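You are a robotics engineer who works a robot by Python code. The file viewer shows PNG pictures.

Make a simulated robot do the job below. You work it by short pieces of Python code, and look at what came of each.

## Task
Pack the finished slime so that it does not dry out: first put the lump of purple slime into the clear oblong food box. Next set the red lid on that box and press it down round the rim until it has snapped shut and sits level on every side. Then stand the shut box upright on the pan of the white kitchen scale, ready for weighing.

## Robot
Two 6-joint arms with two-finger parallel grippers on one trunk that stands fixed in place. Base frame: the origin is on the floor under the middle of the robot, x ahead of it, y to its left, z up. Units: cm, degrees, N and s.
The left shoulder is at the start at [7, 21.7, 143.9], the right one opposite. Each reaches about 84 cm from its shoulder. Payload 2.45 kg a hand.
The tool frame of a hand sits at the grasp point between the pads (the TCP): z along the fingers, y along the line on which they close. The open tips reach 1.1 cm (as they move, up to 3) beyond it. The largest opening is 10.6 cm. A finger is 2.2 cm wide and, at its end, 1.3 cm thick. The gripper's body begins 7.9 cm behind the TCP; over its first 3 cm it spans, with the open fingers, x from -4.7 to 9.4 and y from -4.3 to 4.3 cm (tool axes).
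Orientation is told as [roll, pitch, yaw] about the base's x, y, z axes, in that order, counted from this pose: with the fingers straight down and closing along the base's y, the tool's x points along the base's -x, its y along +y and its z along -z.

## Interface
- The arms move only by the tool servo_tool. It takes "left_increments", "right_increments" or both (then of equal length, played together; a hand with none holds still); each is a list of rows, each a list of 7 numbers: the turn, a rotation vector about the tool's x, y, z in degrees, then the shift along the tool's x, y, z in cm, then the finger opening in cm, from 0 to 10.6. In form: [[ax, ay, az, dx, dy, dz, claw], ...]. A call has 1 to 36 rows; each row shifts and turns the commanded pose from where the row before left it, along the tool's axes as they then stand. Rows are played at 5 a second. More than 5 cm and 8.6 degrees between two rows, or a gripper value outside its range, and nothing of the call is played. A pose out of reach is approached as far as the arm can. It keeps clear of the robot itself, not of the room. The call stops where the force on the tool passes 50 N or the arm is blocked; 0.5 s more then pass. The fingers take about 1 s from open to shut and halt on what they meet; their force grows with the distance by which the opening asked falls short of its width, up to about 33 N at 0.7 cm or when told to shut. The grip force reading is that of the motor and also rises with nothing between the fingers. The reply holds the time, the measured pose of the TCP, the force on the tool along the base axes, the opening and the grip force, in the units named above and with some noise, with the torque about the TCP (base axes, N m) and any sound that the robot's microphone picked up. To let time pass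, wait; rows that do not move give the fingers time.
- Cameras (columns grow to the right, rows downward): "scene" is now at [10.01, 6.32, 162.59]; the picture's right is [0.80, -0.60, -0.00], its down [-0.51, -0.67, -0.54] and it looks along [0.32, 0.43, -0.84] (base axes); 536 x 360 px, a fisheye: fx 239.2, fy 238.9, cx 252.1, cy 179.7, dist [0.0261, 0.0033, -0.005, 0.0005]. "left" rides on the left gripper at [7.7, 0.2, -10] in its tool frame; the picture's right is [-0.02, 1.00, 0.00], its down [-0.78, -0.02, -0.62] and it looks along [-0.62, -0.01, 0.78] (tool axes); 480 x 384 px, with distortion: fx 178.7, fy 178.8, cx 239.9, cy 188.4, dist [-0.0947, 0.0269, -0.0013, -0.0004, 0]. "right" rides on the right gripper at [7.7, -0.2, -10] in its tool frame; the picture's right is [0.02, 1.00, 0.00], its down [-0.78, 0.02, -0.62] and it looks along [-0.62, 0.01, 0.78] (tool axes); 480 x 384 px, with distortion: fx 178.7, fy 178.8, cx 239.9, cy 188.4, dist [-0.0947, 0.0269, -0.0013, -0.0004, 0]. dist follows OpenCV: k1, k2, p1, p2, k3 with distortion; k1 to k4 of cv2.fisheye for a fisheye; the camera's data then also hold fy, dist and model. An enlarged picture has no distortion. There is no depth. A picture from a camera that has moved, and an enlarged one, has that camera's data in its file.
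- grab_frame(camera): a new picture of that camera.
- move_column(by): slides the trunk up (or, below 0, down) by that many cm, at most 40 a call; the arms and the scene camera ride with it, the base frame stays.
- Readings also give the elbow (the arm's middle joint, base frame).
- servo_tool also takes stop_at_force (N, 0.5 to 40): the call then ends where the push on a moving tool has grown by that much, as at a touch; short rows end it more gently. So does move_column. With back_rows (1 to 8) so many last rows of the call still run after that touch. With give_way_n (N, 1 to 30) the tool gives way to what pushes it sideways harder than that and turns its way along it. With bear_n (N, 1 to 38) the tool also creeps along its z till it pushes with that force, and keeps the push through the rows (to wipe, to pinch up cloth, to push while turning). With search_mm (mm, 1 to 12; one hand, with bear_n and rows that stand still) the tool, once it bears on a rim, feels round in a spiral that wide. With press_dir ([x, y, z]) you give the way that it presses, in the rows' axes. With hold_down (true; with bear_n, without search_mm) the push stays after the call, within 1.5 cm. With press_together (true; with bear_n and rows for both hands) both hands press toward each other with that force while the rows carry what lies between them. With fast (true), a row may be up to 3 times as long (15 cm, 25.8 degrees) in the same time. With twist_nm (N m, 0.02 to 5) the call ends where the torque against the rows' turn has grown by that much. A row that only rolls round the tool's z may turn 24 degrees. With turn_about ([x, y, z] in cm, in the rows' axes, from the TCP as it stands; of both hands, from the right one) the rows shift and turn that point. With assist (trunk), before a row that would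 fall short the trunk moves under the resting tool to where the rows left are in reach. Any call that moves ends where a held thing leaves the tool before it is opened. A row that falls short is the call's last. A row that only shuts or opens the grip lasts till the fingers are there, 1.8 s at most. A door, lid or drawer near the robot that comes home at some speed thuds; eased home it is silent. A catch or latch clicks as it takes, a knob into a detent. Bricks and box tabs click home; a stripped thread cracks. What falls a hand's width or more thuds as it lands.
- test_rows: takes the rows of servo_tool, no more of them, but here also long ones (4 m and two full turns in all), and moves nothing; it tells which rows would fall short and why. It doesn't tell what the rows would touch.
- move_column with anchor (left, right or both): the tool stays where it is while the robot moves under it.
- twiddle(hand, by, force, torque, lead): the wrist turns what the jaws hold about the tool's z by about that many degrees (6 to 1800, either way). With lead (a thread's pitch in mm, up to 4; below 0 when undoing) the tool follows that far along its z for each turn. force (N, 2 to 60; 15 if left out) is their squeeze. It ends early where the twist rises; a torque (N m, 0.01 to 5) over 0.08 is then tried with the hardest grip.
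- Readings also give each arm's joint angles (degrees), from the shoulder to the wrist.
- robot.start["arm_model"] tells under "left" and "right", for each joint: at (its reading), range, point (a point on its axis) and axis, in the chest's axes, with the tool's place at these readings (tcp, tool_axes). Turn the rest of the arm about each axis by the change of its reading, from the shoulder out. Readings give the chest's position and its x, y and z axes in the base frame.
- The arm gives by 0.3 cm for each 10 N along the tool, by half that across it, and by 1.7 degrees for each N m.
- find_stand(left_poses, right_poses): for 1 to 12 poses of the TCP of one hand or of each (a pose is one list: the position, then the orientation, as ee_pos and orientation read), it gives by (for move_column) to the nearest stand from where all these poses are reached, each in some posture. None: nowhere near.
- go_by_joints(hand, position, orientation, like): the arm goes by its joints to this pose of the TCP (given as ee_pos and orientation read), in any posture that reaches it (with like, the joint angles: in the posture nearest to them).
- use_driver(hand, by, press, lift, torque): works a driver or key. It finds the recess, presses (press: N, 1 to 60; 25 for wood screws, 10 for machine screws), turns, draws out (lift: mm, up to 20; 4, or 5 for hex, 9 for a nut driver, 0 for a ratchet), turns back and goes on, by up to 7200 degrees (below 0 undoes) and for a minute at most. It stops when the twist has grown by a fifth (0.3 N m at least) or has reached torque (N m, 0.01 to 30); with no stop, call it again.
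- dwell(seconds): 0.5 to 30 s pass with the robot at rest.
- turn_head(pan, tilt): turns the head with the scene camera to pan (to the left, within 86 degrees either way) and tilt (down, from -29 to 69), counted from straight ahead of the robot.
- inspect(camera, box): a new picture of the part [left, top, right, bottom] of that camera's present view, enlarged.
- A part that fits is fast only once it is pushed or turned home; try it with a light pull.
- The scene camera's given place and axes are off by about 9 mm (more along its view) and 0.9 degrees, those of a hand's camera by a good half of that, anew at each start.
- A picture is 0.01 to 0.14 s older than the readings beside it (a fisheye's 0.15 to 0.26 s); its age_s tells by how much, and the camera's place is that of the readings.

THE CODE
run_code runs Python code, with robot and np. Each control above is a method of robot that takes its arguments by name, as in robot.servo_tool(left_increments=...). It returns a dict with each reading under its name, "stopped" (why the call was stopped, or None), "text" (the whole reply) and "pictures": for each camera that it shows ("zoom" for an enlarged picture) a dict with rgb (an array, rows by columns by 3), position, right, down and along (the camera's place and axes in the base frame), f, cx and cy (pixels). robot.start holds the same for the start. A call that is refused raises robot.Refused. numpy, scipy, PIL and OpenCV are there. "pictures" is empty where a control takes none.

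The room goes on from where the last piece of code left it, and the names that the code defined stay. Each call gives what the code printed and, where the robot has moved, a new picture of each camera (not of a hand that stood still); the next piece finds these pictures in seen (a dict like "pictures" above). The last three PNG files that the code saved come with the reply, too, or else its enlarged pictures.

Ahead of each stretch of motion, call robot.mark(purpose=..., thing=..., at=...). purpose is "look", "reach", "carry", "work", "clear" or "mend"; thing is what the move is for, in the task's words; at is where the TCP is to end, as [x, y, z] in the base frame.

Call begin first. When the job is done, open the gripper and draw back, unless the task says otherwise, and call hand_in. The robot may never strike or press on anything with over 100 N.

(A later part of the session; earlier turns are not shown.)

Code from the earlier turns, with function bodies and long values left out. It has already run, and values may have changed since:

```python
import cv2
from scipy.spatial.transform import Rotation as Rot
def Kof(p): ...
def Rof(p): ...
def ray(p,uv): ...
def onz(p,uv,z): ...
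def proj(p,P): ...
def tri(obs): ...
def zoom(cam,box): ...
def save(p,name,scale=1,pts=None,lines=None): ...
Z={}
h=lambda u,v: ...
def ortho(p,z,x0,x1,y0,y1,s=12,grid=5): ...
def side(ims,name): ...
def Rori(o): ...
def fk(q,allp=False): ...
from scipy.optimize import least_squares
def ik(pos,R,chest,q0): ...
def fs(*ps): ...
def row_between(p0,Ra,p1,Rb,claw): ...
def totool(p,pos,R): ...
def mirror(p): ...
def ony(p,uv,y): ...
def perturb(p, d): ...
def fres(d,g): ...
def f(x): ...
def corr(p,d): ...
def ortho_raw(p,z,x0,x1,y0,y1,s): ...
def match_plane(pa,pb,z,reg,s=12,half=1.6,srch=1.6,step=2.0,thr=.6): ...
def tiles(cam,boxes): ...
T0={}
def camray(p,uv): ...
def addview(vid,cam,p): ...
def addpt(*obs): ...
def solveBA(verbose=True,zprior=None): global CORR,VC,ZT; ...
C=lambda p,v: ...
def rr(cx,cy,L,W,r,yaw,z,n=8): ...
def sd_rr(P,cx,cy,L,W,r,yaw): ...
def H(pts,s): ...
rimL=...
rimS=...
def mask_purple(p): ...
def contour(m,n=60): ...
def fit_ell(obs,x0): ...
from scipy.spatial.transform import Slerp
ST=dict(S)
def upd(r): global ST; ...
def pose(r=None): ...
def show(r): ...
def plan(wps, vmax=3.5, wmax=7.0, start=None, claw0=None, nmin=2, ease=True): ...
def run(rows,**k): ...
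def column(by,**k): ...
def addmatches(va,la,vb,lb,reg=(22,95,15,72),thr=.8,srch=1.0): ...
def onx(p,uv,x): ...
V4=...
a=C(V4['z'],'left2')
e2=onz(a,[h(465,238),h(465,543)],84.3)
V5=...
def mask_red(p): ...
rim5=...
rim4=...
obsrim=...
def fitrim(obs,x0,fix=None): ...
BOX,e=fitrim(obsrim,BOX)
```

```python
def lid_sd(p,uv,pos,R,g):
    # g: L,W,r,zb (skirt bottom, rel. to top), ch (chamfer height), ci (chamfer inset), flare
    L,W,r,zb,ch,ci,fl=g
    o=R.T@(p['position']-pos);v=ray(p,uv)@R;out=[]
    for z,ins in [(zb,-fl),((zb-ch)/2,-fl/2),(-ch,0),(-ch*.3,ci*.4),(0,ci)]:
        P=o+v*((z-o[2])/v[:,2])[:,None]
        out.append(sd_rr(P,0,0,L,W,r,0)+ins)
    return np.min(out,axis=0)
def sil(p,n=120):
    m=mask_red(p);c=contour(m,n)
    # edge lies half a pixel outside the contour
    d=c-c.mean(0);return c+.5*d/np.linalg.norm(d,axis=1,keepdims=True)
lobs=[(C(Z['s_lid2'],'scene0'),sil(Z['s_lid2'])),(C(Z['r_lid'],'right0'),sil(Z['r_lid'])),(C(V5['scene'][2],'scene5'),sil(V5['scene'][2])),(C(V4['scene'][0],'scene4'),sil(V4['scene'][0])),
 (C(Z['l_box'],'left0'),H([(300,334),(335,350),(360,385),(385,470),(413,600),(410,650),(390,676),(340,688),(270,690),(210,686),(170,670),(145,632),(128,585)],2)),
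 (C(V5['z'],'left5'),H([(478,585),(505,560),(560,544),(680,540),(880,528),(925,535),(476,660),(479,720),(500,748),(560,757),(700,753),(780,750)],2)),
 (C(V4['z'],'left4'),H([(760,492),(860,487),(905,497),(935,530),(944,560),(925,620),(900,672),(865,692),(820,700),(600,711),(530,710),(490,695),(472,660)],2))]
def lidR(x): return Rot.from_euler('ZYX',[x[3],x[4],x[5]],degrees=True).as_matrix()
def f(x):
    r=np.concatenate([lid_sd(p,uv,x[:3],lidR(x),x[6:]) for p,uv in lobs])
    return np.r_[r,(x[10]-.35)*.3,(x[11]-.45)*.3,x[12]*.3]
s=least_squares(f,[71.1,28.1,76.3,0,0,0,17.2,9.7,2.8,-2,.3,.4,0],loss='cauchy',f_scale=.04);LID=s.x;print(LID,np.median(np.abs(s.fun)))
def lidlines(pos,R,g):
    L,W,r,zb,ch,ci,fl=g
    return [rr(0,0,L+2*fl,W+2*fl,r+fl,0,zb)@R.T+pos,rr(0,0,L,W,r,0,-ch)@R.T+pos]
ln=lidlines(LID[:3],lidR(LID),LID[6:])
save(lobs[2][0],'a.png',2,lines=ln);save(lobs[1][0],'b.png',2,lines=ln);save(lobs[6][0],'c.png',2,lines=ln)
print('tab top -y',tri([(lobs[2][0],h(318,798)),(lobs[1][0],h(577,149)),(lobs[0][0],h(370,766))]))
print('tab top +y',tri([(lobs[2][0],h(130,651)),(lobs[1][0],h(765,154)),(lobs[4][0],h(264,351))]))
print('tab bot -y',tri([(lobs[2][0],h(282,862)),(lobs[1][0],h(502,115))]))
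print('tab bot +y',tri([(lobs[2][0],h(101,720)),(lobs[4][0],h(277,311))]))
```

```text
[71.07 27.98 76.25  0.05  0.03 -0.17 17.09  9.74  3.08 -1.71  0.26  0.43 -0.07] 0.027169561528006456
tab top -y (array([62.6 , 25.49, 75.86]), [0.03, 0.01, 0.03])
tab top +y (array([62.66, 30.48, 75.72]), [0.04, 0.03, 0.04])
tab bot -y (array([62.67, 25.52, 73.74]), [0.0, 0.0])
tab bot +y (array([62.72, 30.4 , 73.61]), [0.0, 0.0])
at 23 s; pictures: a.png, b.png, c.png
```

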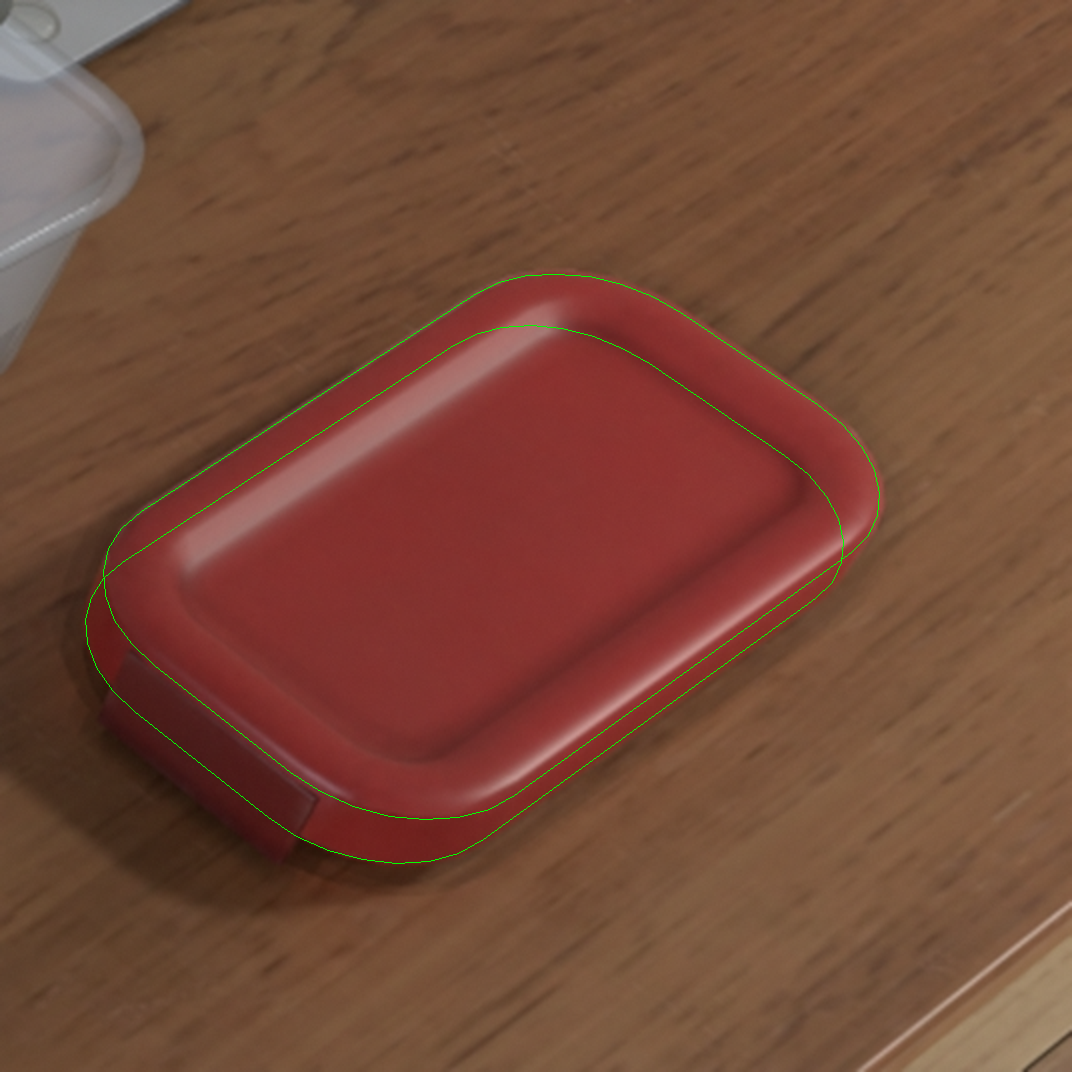

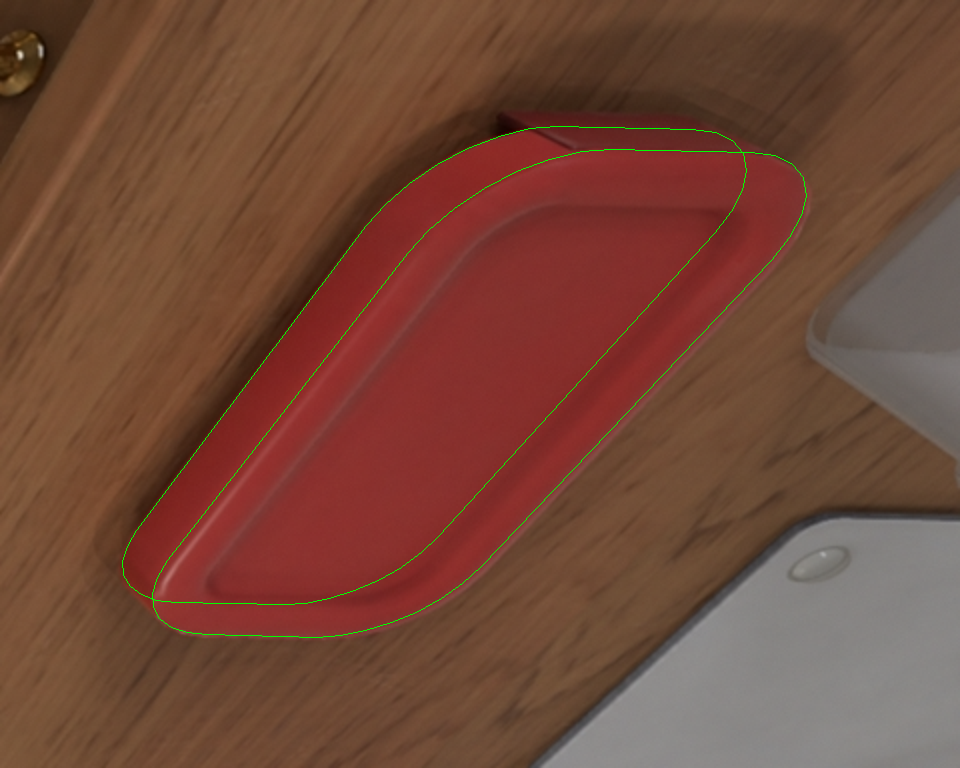

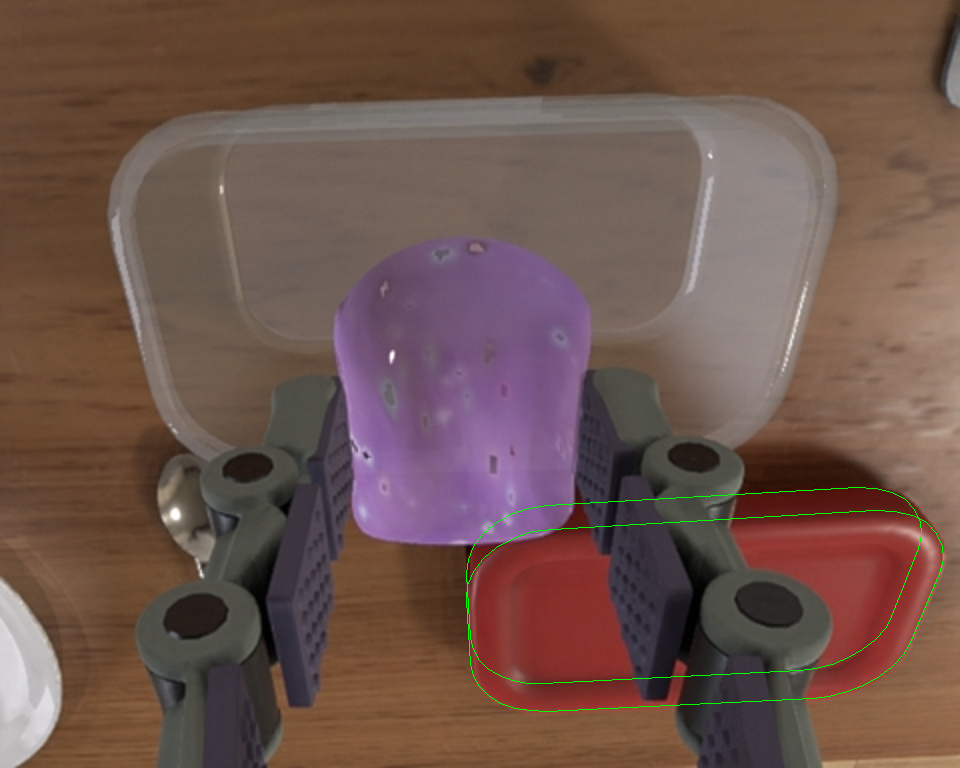

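```python
Rl=Rori([0,-18,0])
gl=np.array([70.85,27.98,76.1])
hov=gl-Rl[:,2]*4.6
pm=Slerp([0,1],Rot.from_matrix([pose()[1],Rl]))
rows=plan([([65.5,34.5,85.0],pm(.6).as_matrix(),10.0),(hov,Rl,10.6)],claw0=7.6)
t=robot.test_rows(left_increments=rows)['text'];print(len(rows),t,hov)
if 'every row' in t:
    robot.mark(purpose='reach',thing='red lid',at=[float(v) for v in gl])
    run(rows)
    V6=dict(st=ST,z=zoom('left',[140,40,360,240]),left=tiles('left',[[40,20,180,140],[310,20,450,140],[170,5,330,90],[160,190,340,285],[330,90,470,220]]),scene=tiles('scene',[[310,85,400,170]]))
    save(V6['z'],'a.png',2);save(V6['scene'][0],'b.png',2)
```

```text
15 every row is in reach [69.43 27.98 80.47]
t 27.3 pos [69.38, 27.86, 80.59] ori [0.4, -17.8, -0.3] F [0.0, 1.0, -1.5] M [-0.02, -0.01, 0.0] w 10.48 gf 0.0 stop None q [46.7, 7.1, 0.0, 58.5, 6.1, -87.2, -4.0]
   ["left joints allow a turn about the tool's z of: [160.0, -170.0]"]
at 27 s; pictures: scene, left, a.png, b.png
```

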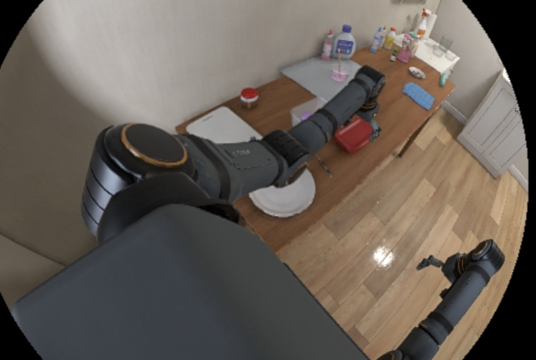

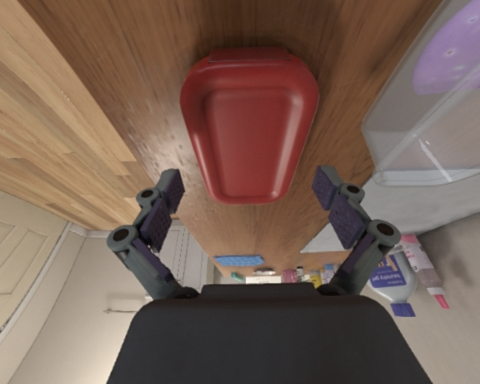

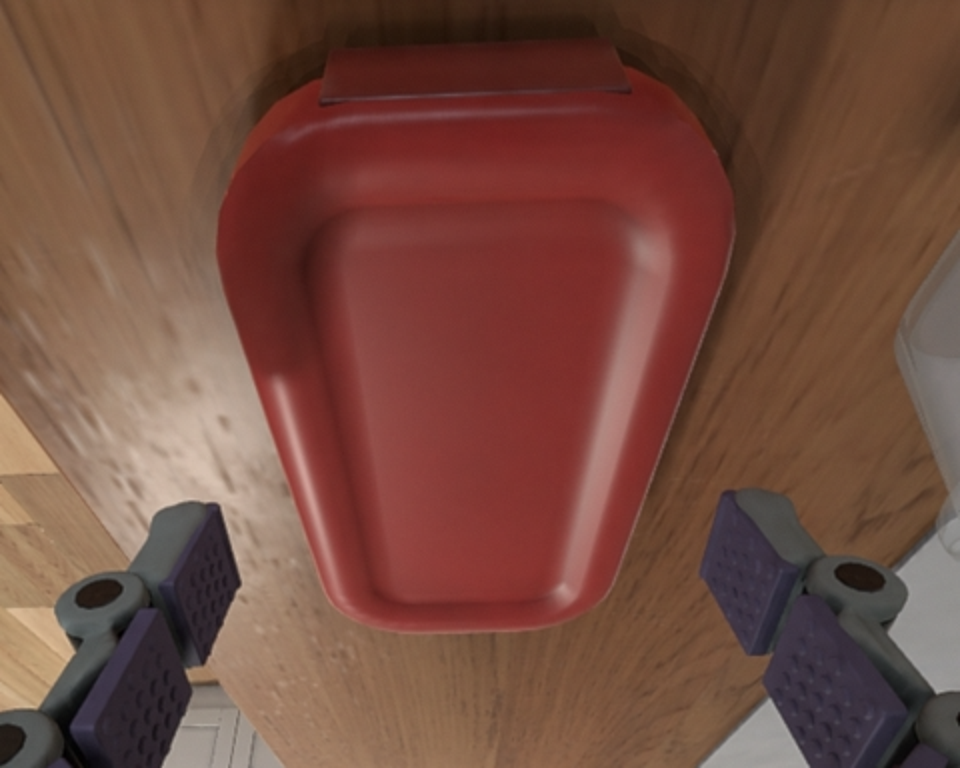

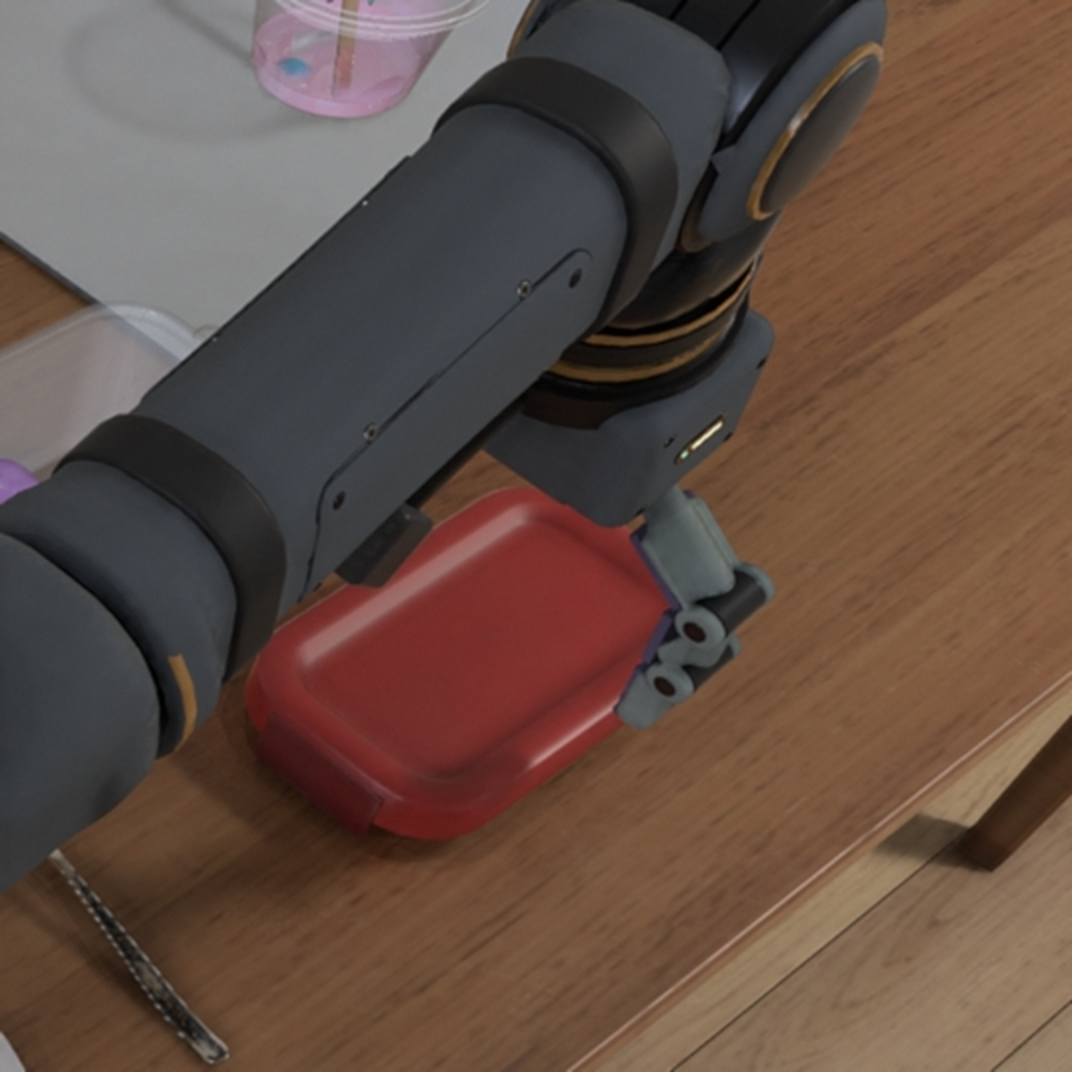

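```python
addview('left6','left',V6['left'][0])
addmatches('left6',V6['left'],'left0',T0['left']);addmatches('left6',V6['left'],'scene0',T0['scene']);addmatches('left6',V6['left'],'scene5',V5['scene'])
addpt(('left6',V6['z'],h(321,104)),('scene5',V5['scene'][2],h(318,798)),('right0',Z['r_lid'],h(577,149)))
addpt(('left6',V6['z'],h(631,93)),('scene5',V5['scene'][2],h(130,651)),('left0',Z['l_box'],h(264,351)))
addpt(('left6',V6['z'],h(330,49)),('scene5',V5['scene'][2],h(282,862)),('right0',Z['r_lid'],h(502,115)))
addpt(('left6',V6['z'],h(613,40)),('scene5',V5['scene'][2],h(101,720)),('left0',Z['l_box'],h(277,311)))
print(solveBA()[-4:])
pts6=H([(315,80),(280,104),(247,140),(228,190),(217,240),(222,280),(260,400),(300,525),(328,598),(345,618),(385,631),(440,634),(520,632),(570,622),(603,602),(617,575),(650,480),(700,340),(728,260),(734,215),(726,175),(703,125),(670,88),(640,70)],2)
lraw=[(Z['s_lid2'],'scene0'),(Z['r_lid'],'right0'),(V5['scene'][2],'scene5'),(V4['scene'][0],'scene4'),(Z['l_box'],'left0'),(V5['z'],'left5'),(V4['z'],'left4')]
lobs=[(C(*a),o[1]) for a,o in zip(lraw,lobs)]+[(C(V6['z'],'left6'),pts6)]*3
def f(x):
    r=np.concatenate([lid_sd(p,uv,x[:3],lidR(x),x[6:]) for p,uv in lobs])
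    return np.r_[r,(x[10]-.35)*.3,(x[11]-.45)*.3,x[12]*.3,x[4]*.5,x[5]*.5]
s=least_squares(f,LID,loss='cauchy',f_scale=.04);LID=s.x;print(LID,np.median(np.abs(s.fun)))
p6=lobs[-1][0]
s=least_squares(lambda x:lid_sd(p6,pts6,np.r_[x[:2],LID[2]],lidR([0,0,0,x[2],0,0]),LID[6:]),[71,28,0]);print('only hand view',s.x,s.fun)
save(p6,'a.png',2,lines=lidlines(LID[:3],lidR(LID),LID[6:]))
p_,R_=pose();a=totool(p6,p_,R_)
print(onx(a,h(219,506),1.05),onx(a,h(241,581),-1.05),onx(a,h(725,493),1.05),onx(a,h(701,570),-1.05))
```

```text
left6 left0 1
left6 scene0 52
left6 scene5 50
table z 73.63375980474159 +- 0.08170516156965144 rms 0.36009927421234045
left [-0.62 -0.2  -0.46  0.23 -0.14  0.3 ] [0.02 0.05 0.06 0.05 0.06 0.06]
scene [-0.37  0.4   0.69 -0.29  0.08 -0.07] [0.08 0.07 0.1  0.06 0.07 0.08]
right [-0.04 -0.05 -0.21  0.44 -0.35 -0.27] [0.1  0.1  0.1  0.1  0.11 0.11]
finger [ 1.06  1.07 -1.62 -2.25 -4.76  5.36  5.43]
view [[ 0.02 -0.01  0.01 -0.   -0.03  0.02]
 [-0.04 -0.    0.01  0.02  0.02 -0.02]
 [-0.   -0.   -0.    0.04 -0.03 -0.02]
 [ 0.03  0.01  0.    0.06 -0.08  0.01]
 [-0.01 -0.01  0.04 -0.   -0.   -0.07]
 [ 0.06 -0.01  0.01 -0.04 -0.03  0.02]
 [ 0.02 -0.02 -0.   -0.    0.1   0.01]
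 [-0.03  0.05 -0.06 -0.05 -0.02  0.04]
 [-0.02  0.   -0.03 -0.01  0.01 -0.01]
 [ 0.    0.01  0.01  0.02 -0.    0.  ]
 [-0.01 -0.04 -0.02  0.    0.06 -0.08]]
[[62.65 25.54 75.88]
 [62.76 30.5  75.67]
 [62.65 25.53 73.8 ]
 [62.68 30.46 73.71]]
[71.08 28.02 76.32  0.05 -0.05 -0.35 17.04  9.74  3.06 -1.75  0.26  0.45 -0.07] 0.027582650566191136
only hand view [71.19 28.    0.1 ] [ 0.08  0.05  0.1   0.03  0.02 -0.    0.03  0.09  0.02  0.18  0.05  0.1   0.12  0.13  0.14  0.03 -0.   -0.    0.    0.03  0.03  0.12  0.1   0.09]
[ 1.05 -5.33  1.37] [-1.05 -5.34  1.44] [1.05 5.33 1.44] [-1.05  5.33  1.51]
at 27 s; pictures: a.png
```

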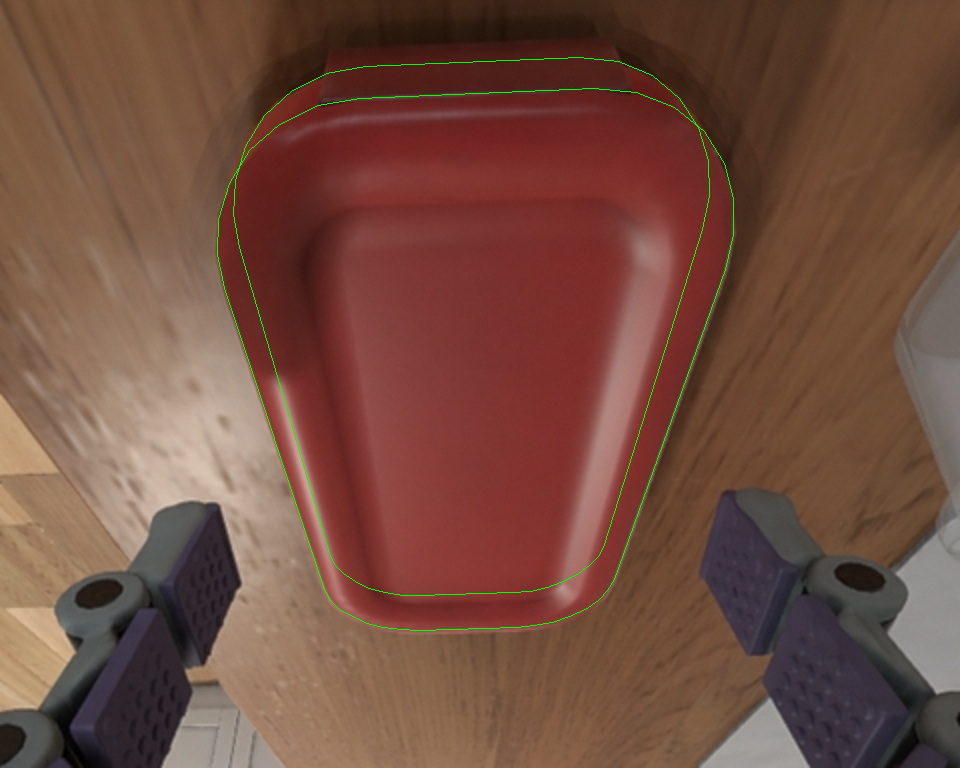

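```python
gl=np.array([70.9,28.01,76.15])
r=run(plan([(gl,Rl,10.6)],vmax=1.3),stop_at_force=6)
if not r['stopped']:
    V7=dict(st=ST,z=zoom('left',[110,60,390,260]))
    run([[0,0,0,0,0,0,9.2],[0,0,0,0,0,0,9.2]])
V8=dict(st=ST,z=zoom('left',[110,60,390,260]),s=zoom('scene',[325,100,395,165]))
save(V8['z'],'a.png',2);save(V8['s'],'b.png',2)
```

```text
t 29.6 pos [70.93, 27.95, 75.99] ori [-0.1, -18.1, 0.2] F [-0.9, 0.3, -0.5] M [0.01, 0.01, -0.01] w 10.48 gf 0.0 stop None q [50.2, 6.6, 0.0, 44.2, 5.7, -76.4, -4.6]
   ["left joints allow a turn about the tool's z of: [160.0, -170.0]"]
t 30.9 pos [71.04, 27.93, 76.03] ori [-0.1, -18.0, 0.2] F [-0.1, 0.1, 0.3] M [-0.02, 0.0, 0.01] w 9.76 gf 19.4 stop None q [50.2, 6.5, 0.0, 44.3, 5.6, -76.5, -4.5]
   ["left joints allow a turn about the tool's z of: [160.0, -170.0]"]
at 31 s; pictures: scene, left, a.png, b.png
```

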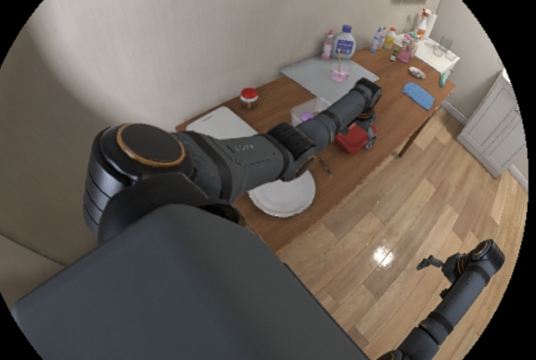

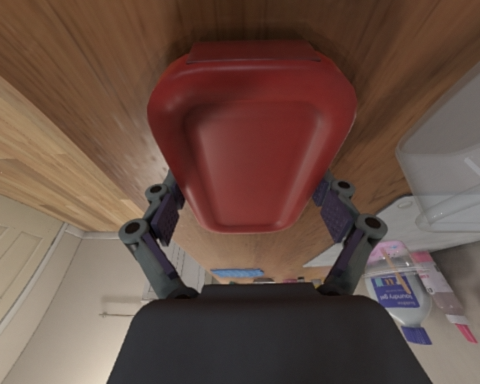

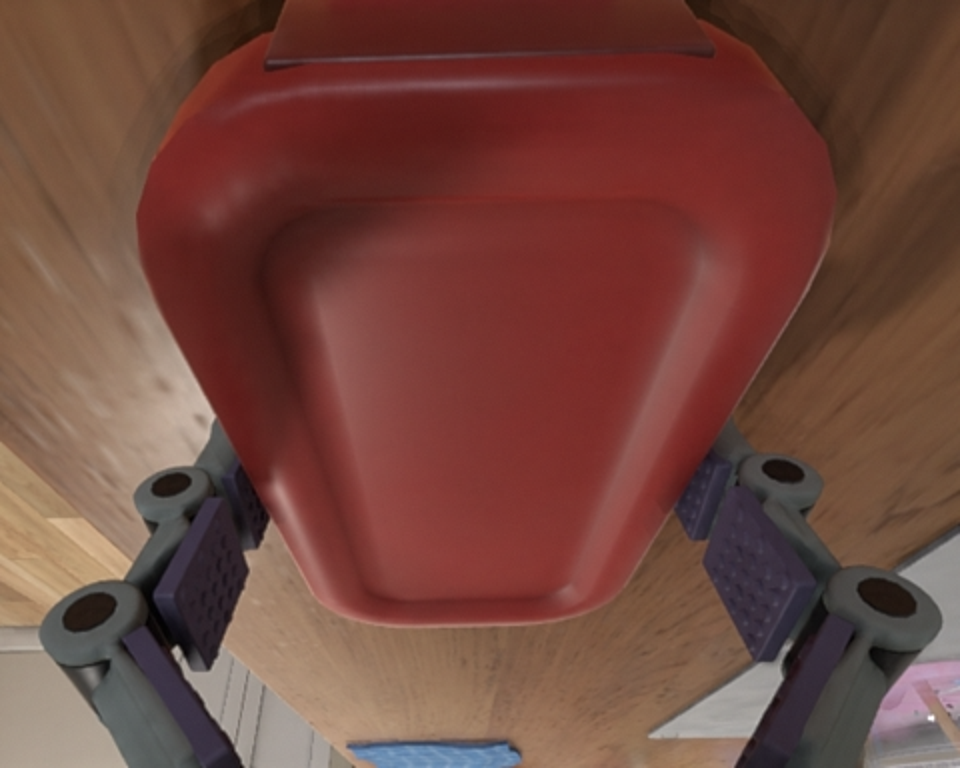

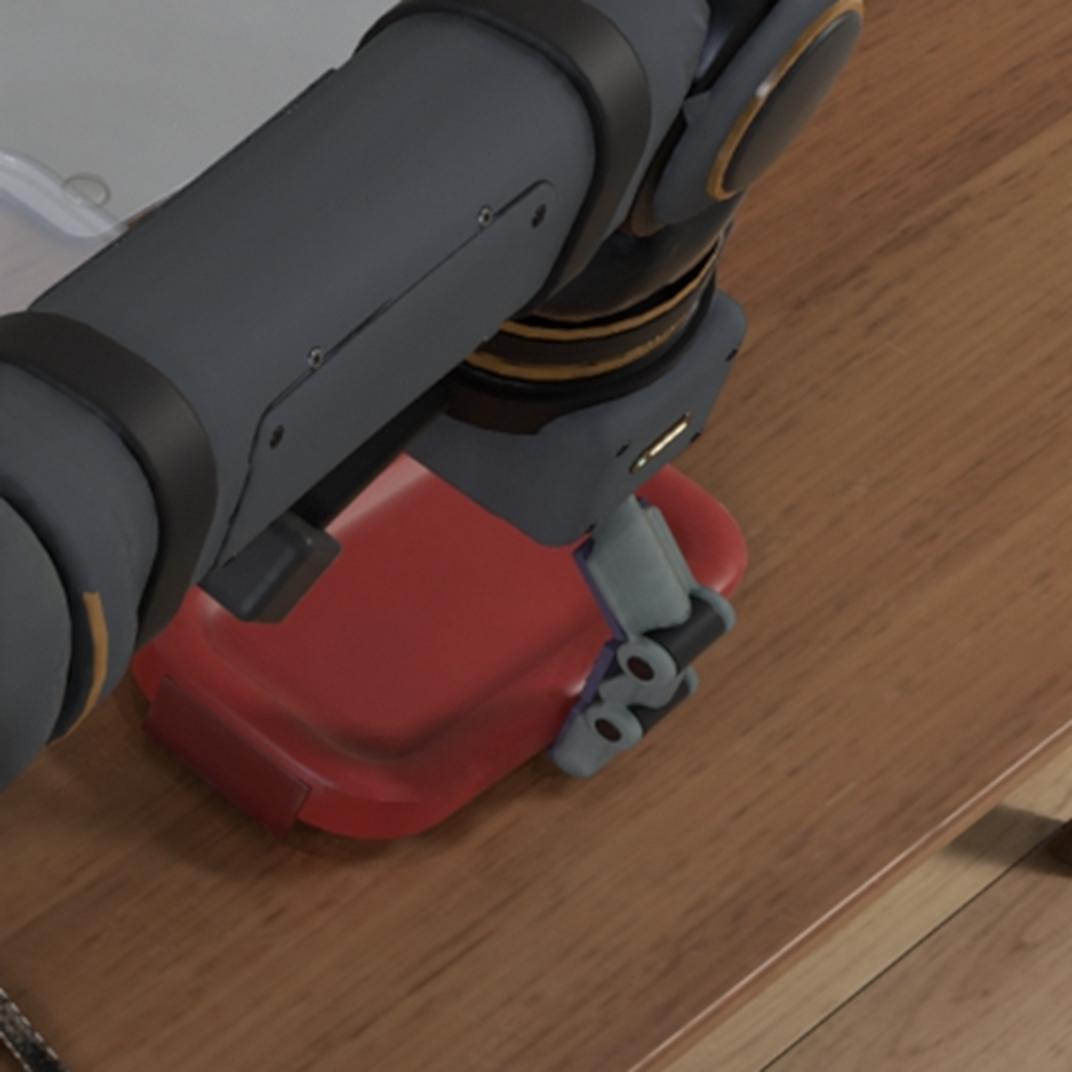

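```python
p8,R8=pose()
pts8=H([(268,32),(212,64),(180,110),(150,165),(137,215),(145,270),(185,360),(215,415),(290,540),(312,592),(335,613),(380,624),(450,628),(520,625),(575,617),(612,598),(635,572),(660,525),(745,395),(800,300),(828,245),(835,195),(826,145),(790,90),(748,45),(712,22)],2)
c8=corr(V8['z'],CORR['left'])
g=LID[6:].copy();g[0]+=.1;g[1]+=.1;g[2]+=.05
s=least_squares(lambda x:np.r_[lid_sd(c8,pts8,x[:3],lidR(x),g),(x[2]-76.3)*.5,x[4]*.1,x[5]*.1],[71.1,28,76.3,0,0,0]);print(s.x,s.fun)
L8=s.x.copy()
print('tab corners',onz(c8,[h(265,68),h(714,55)],75.77))
BOX,e=fitrim([(C(Z['l_box2'],'left0'),rimL),(C(Z['s_box2'],'scene0'),rimS),(C(V5['z'],'left5'),rim5),(C(V4['z'],'left4'),rim4)],BOX);print(BOX)
lid_t=R8.T@(np.array([71.12,L8[1],76.3])-p8);lid_R=R8.T@lidR([0,0,0,L8[3],0,0])
def tcp_for_lid(pos,yaw):
    Rw=Rot.from_euler('z',yaw,degrees=True).as_matrix()@lid_R.T
    return np.array(pos)-Rw@lid_t,Rw
ph,Rh=tcp_for_lid([BOX[0],BOX[1],83.2],BOX[5]);print(ph)
rows=plan([([70.8,28.2,80.0],R8,9.2),([69.2,31.5,84.0],R8,9.2),([64.5,39.8,84.3],Rh,9.2),(ph,Rh,9.2)],vmax=2.6)
t=robot.test_rows(left_increments=rows)['text'];print(len(rows),t)
if 'every row' in t:
    robot.mark(purpose='carry',thing='red lid',at=[float(ph[0]),float(ph[1]),80.0])
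    run(rows)
    V9=dict(st=ST,z=zoom('left',[110,0,390,250]),z8=zoom('left',[110,60,390,260]),s=zoom('scene',[283,85,348,145]))
    save(V9['z'],'a.png',2.5);save(V9['s'],'b.png',2)
```

```text
[71.13 28.04 76.3  -0.1  -0.24 -0.3 ] [-0.01  0.04  0.02 -0.01  0.   -0.01  0.05  0.04 -0.16 -0.01  0.04 -0.1   0.16 -0.01 -0.01 -0.1   0.02 -0.07  0.06  0.01  0.02 -0.01 -0.02 -0.
  0.02  0.01  0.   -0.02 -0.03]
tab corners [[62.72 25.56 75.77]
 [62.71 30.53 75.77]]
[63.03 42.42 16.37  9.11  2.67 -2.39 79.47]
[62.94 42.31 82.93]
11 every row is in reach
t 34.0 pos [62.79, 42.55, 83.12] ori [-0.1, -18.2, -2.1] F [-0.3, 0.7, -0.1] M [0.0, 0.01, 0.0] w 9.76 gf 19.4 stop None q [37.5, 29.4, 0.0, 71.3, 28.4, -92.6, -11.0]
   ["left joints allow a turn about the tool's z of: [160.0, -180.0]"]
at 34 s; pictures: scene, left, a.png, b.png
```

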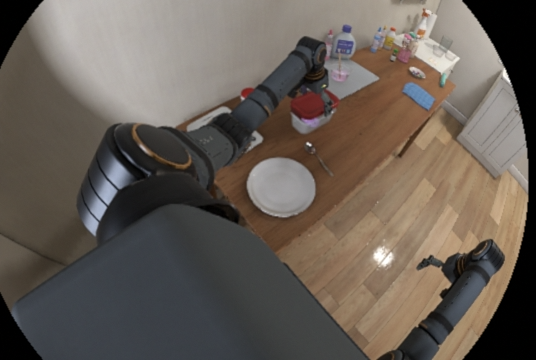

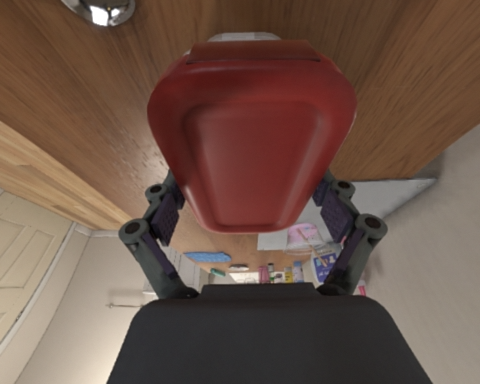

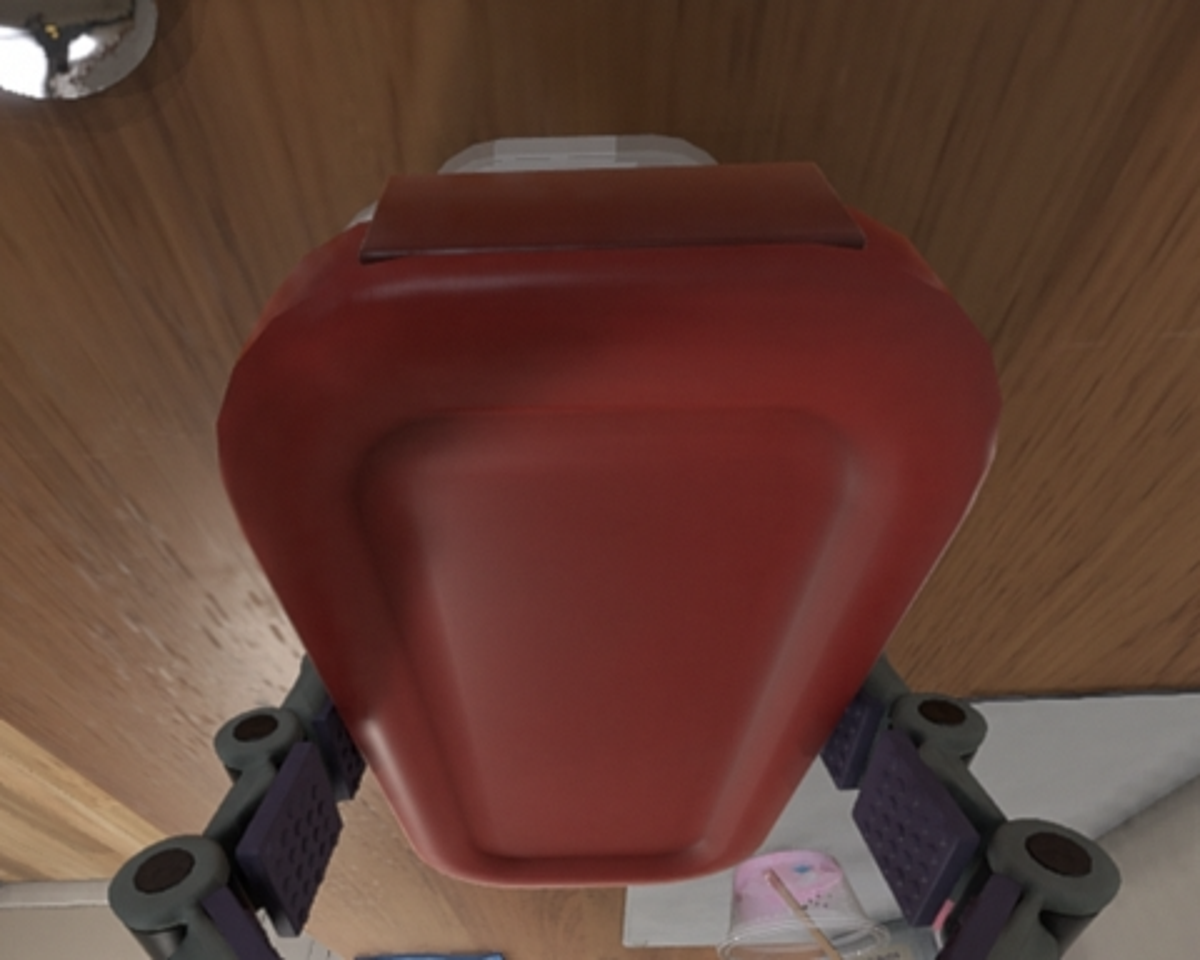

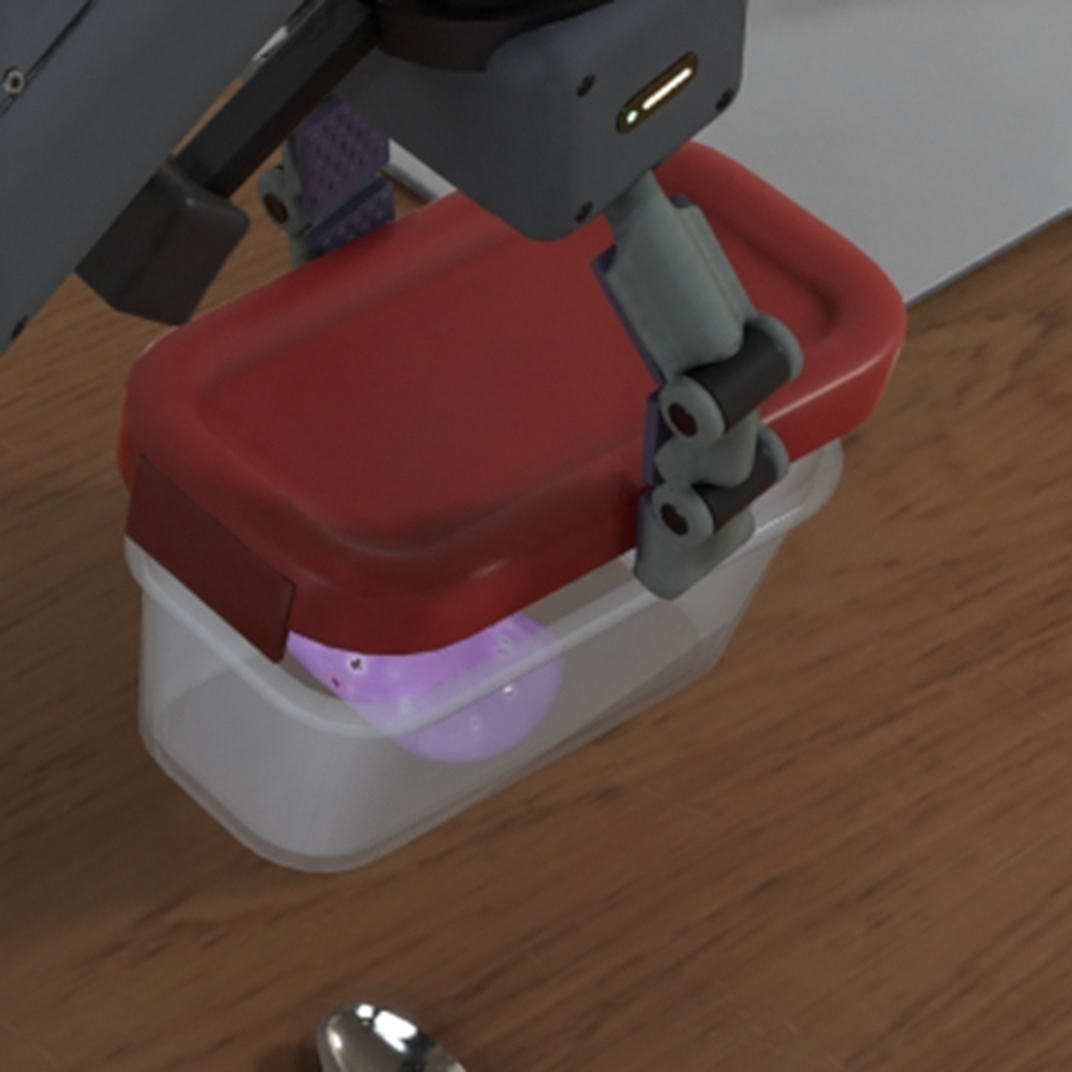

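```python
p9,R9=pose()
lp=p9+R9@lid_t;lR=R9@lid_R
print('lid by hand',lp,Rot.from_matrix(lR).as_euler('ZYX',degrees=True),'box',BOX)
cs=C(V9['s'],'scene5')
pl=H([(117,450),(122,405),(132,368),(160,338),(230,301),(440,198),(700,143),(750,172),(830,228),(885,272),(906,310),(903,345),(880,402),(868,419),(820,448),(600,568),(500,622),(450,645),(400,655),(340,650),(300,637)],2)
s=least_squares(lambda x:lid_sd(cs,pl,np.r_[x[:2],lp[2]],lidR([0,0,0,x[2],0,0]),g),[63,42.4,-2]);print('lid by scene',s.x,np.std(s.fun))
s=least_squares(lambda x:lid_sd(cs,pl,x[:3],lidR([0,0,0,x[3],0,0]),g),[63,42.4,83.4,-2]);print('lid by scene free z',s.x,np.std(s.fun))
pb=H([(125,545),(130,572),(843,465),(836,495),(812,517),(350,735),(300,722),(400,735)],2)
print('box by scene',fitrim([(cs,pb)],BOX,[2,3,4,5,6]))
save(cs,'a.png',2,lines=lidlines(lp,lR,g)+[rr(*BOX)])
ch=corr(V9['z'],CORR['left'])
print('box foot by hand cam',onz(ch,H([(497,139),(615,135),(442,170),(716,161),(350,222),(375,203)],2.5),73.9))
print('rim bit',sd_rr(onz(ch,H([(350,222),(375,203)],2.5),79.5),*BOX[:6]))
print('tab by hand cam',onz(ch,H([(360,262),(865,247)],2.5),lp[2]-.53),onz(ch,H([(390,177),(817,162)],2.5),lp[2]-2.6))
save(ch,'b.png',2.5,lines=[rr(*BOX)])
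```

```text
lid by hand [62.87 42.66 83.39] [-2.4 -0.2  0. ] box [63.03 42.42 16.37  9.11  2.67 -2.39 79.47]
lid by scene [63.04 42.64 -2.56] 0.03256748630957704
lid by scene free z [62.97 42.6  83.45 -2.52] 0.03183419835198044
box by scene (array([62.85, 42.28, 16.37,  9.11,  2.67, -2.39, 79.47]), np.float64(0.01673307905220634))
box foot by hand cam [[55.71 41.16 73.9 ]
 [55.8  43.46 73.9 ]
 [56.11 39.99 73.9 ]
 [56.32 45.48 73.9 ]
 [56.84 37.85 73.9 ]
 [56.56 38.48 73.9 ]]
rim bit [0.01 0.01]
tab by hand cam [[54.4  40.4  82.86]
 [54.59 45.44 82.86]] [[54.31 40.43 80.79]
 [54.49 45.41 80.79]]
at 34 s; pictures: a.png, b.png
```

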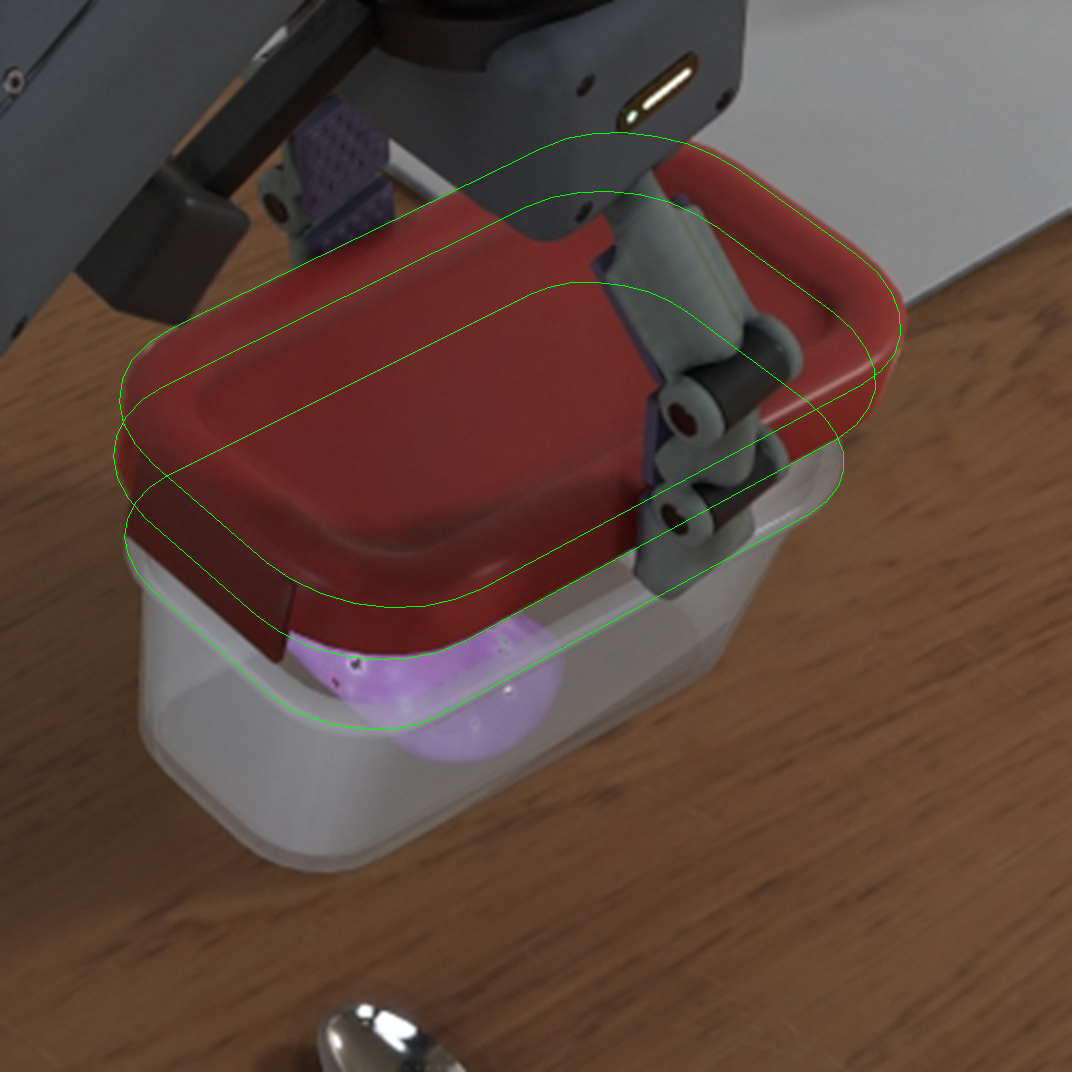

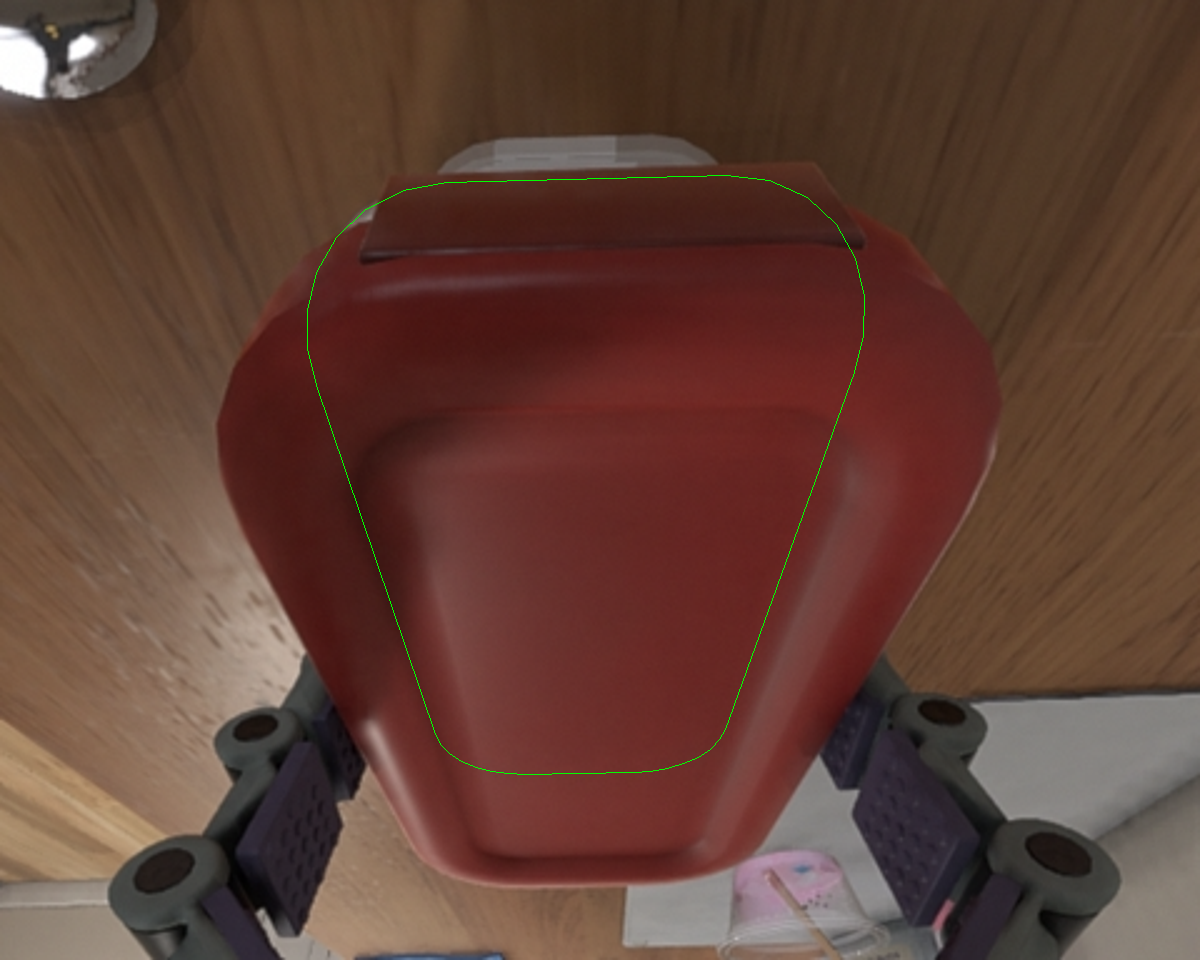

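```python
def wrows(steps,claw,R=None):
    R=pose()[1] if R is None else R
    return [[0,0,0]+[float(v) for v in R.T@np.array(s_,float)]+[claw] for s_ in steps]
steps=[[.05,-.12,-.3],[.04,-.12,-.3]]+[[0,0,-.3]]*12
r=run(wrows(steps,9.2),stop_at_force=5)
V10=dict(st=ST,z=zoom('left',[110,0,390,250]),s=zoom('scene',[283,90,348,150]))
save(V10['z'],'a.png',2);save(V10['s'],'b.png',2)
p_,R_=pose();print('lid top',p_+R_@lid_t)
```

```text
t 36.4 pos [63.01, 42.05, 81.01] ori [0.2, -18.7, -2.3] F [0.1, -0.3, 3.2] M [0.07, -0.08, -0.05] w 9.76 gf 19.5 stop stopped in row 9 (left hand): the force on the tool changed by as much as was asked; the commanded pose now lies on the row's line, as far along as the tool got q [36.3, 28.2, 0.0, 69.7, 27.4, -89.5, -11.5]
   ["left joints allow a turn about the tool's z of: [160.0, -180.0]", "stopped in row 9 (left hand): the force on the tool changed by as much as was asked; the commanded pose now lies on the row's line, as far along as the tool got"]
lid top [63.09 42.16 81.28]
at 36 s; pictures: scene, left, a.png, b.png
```

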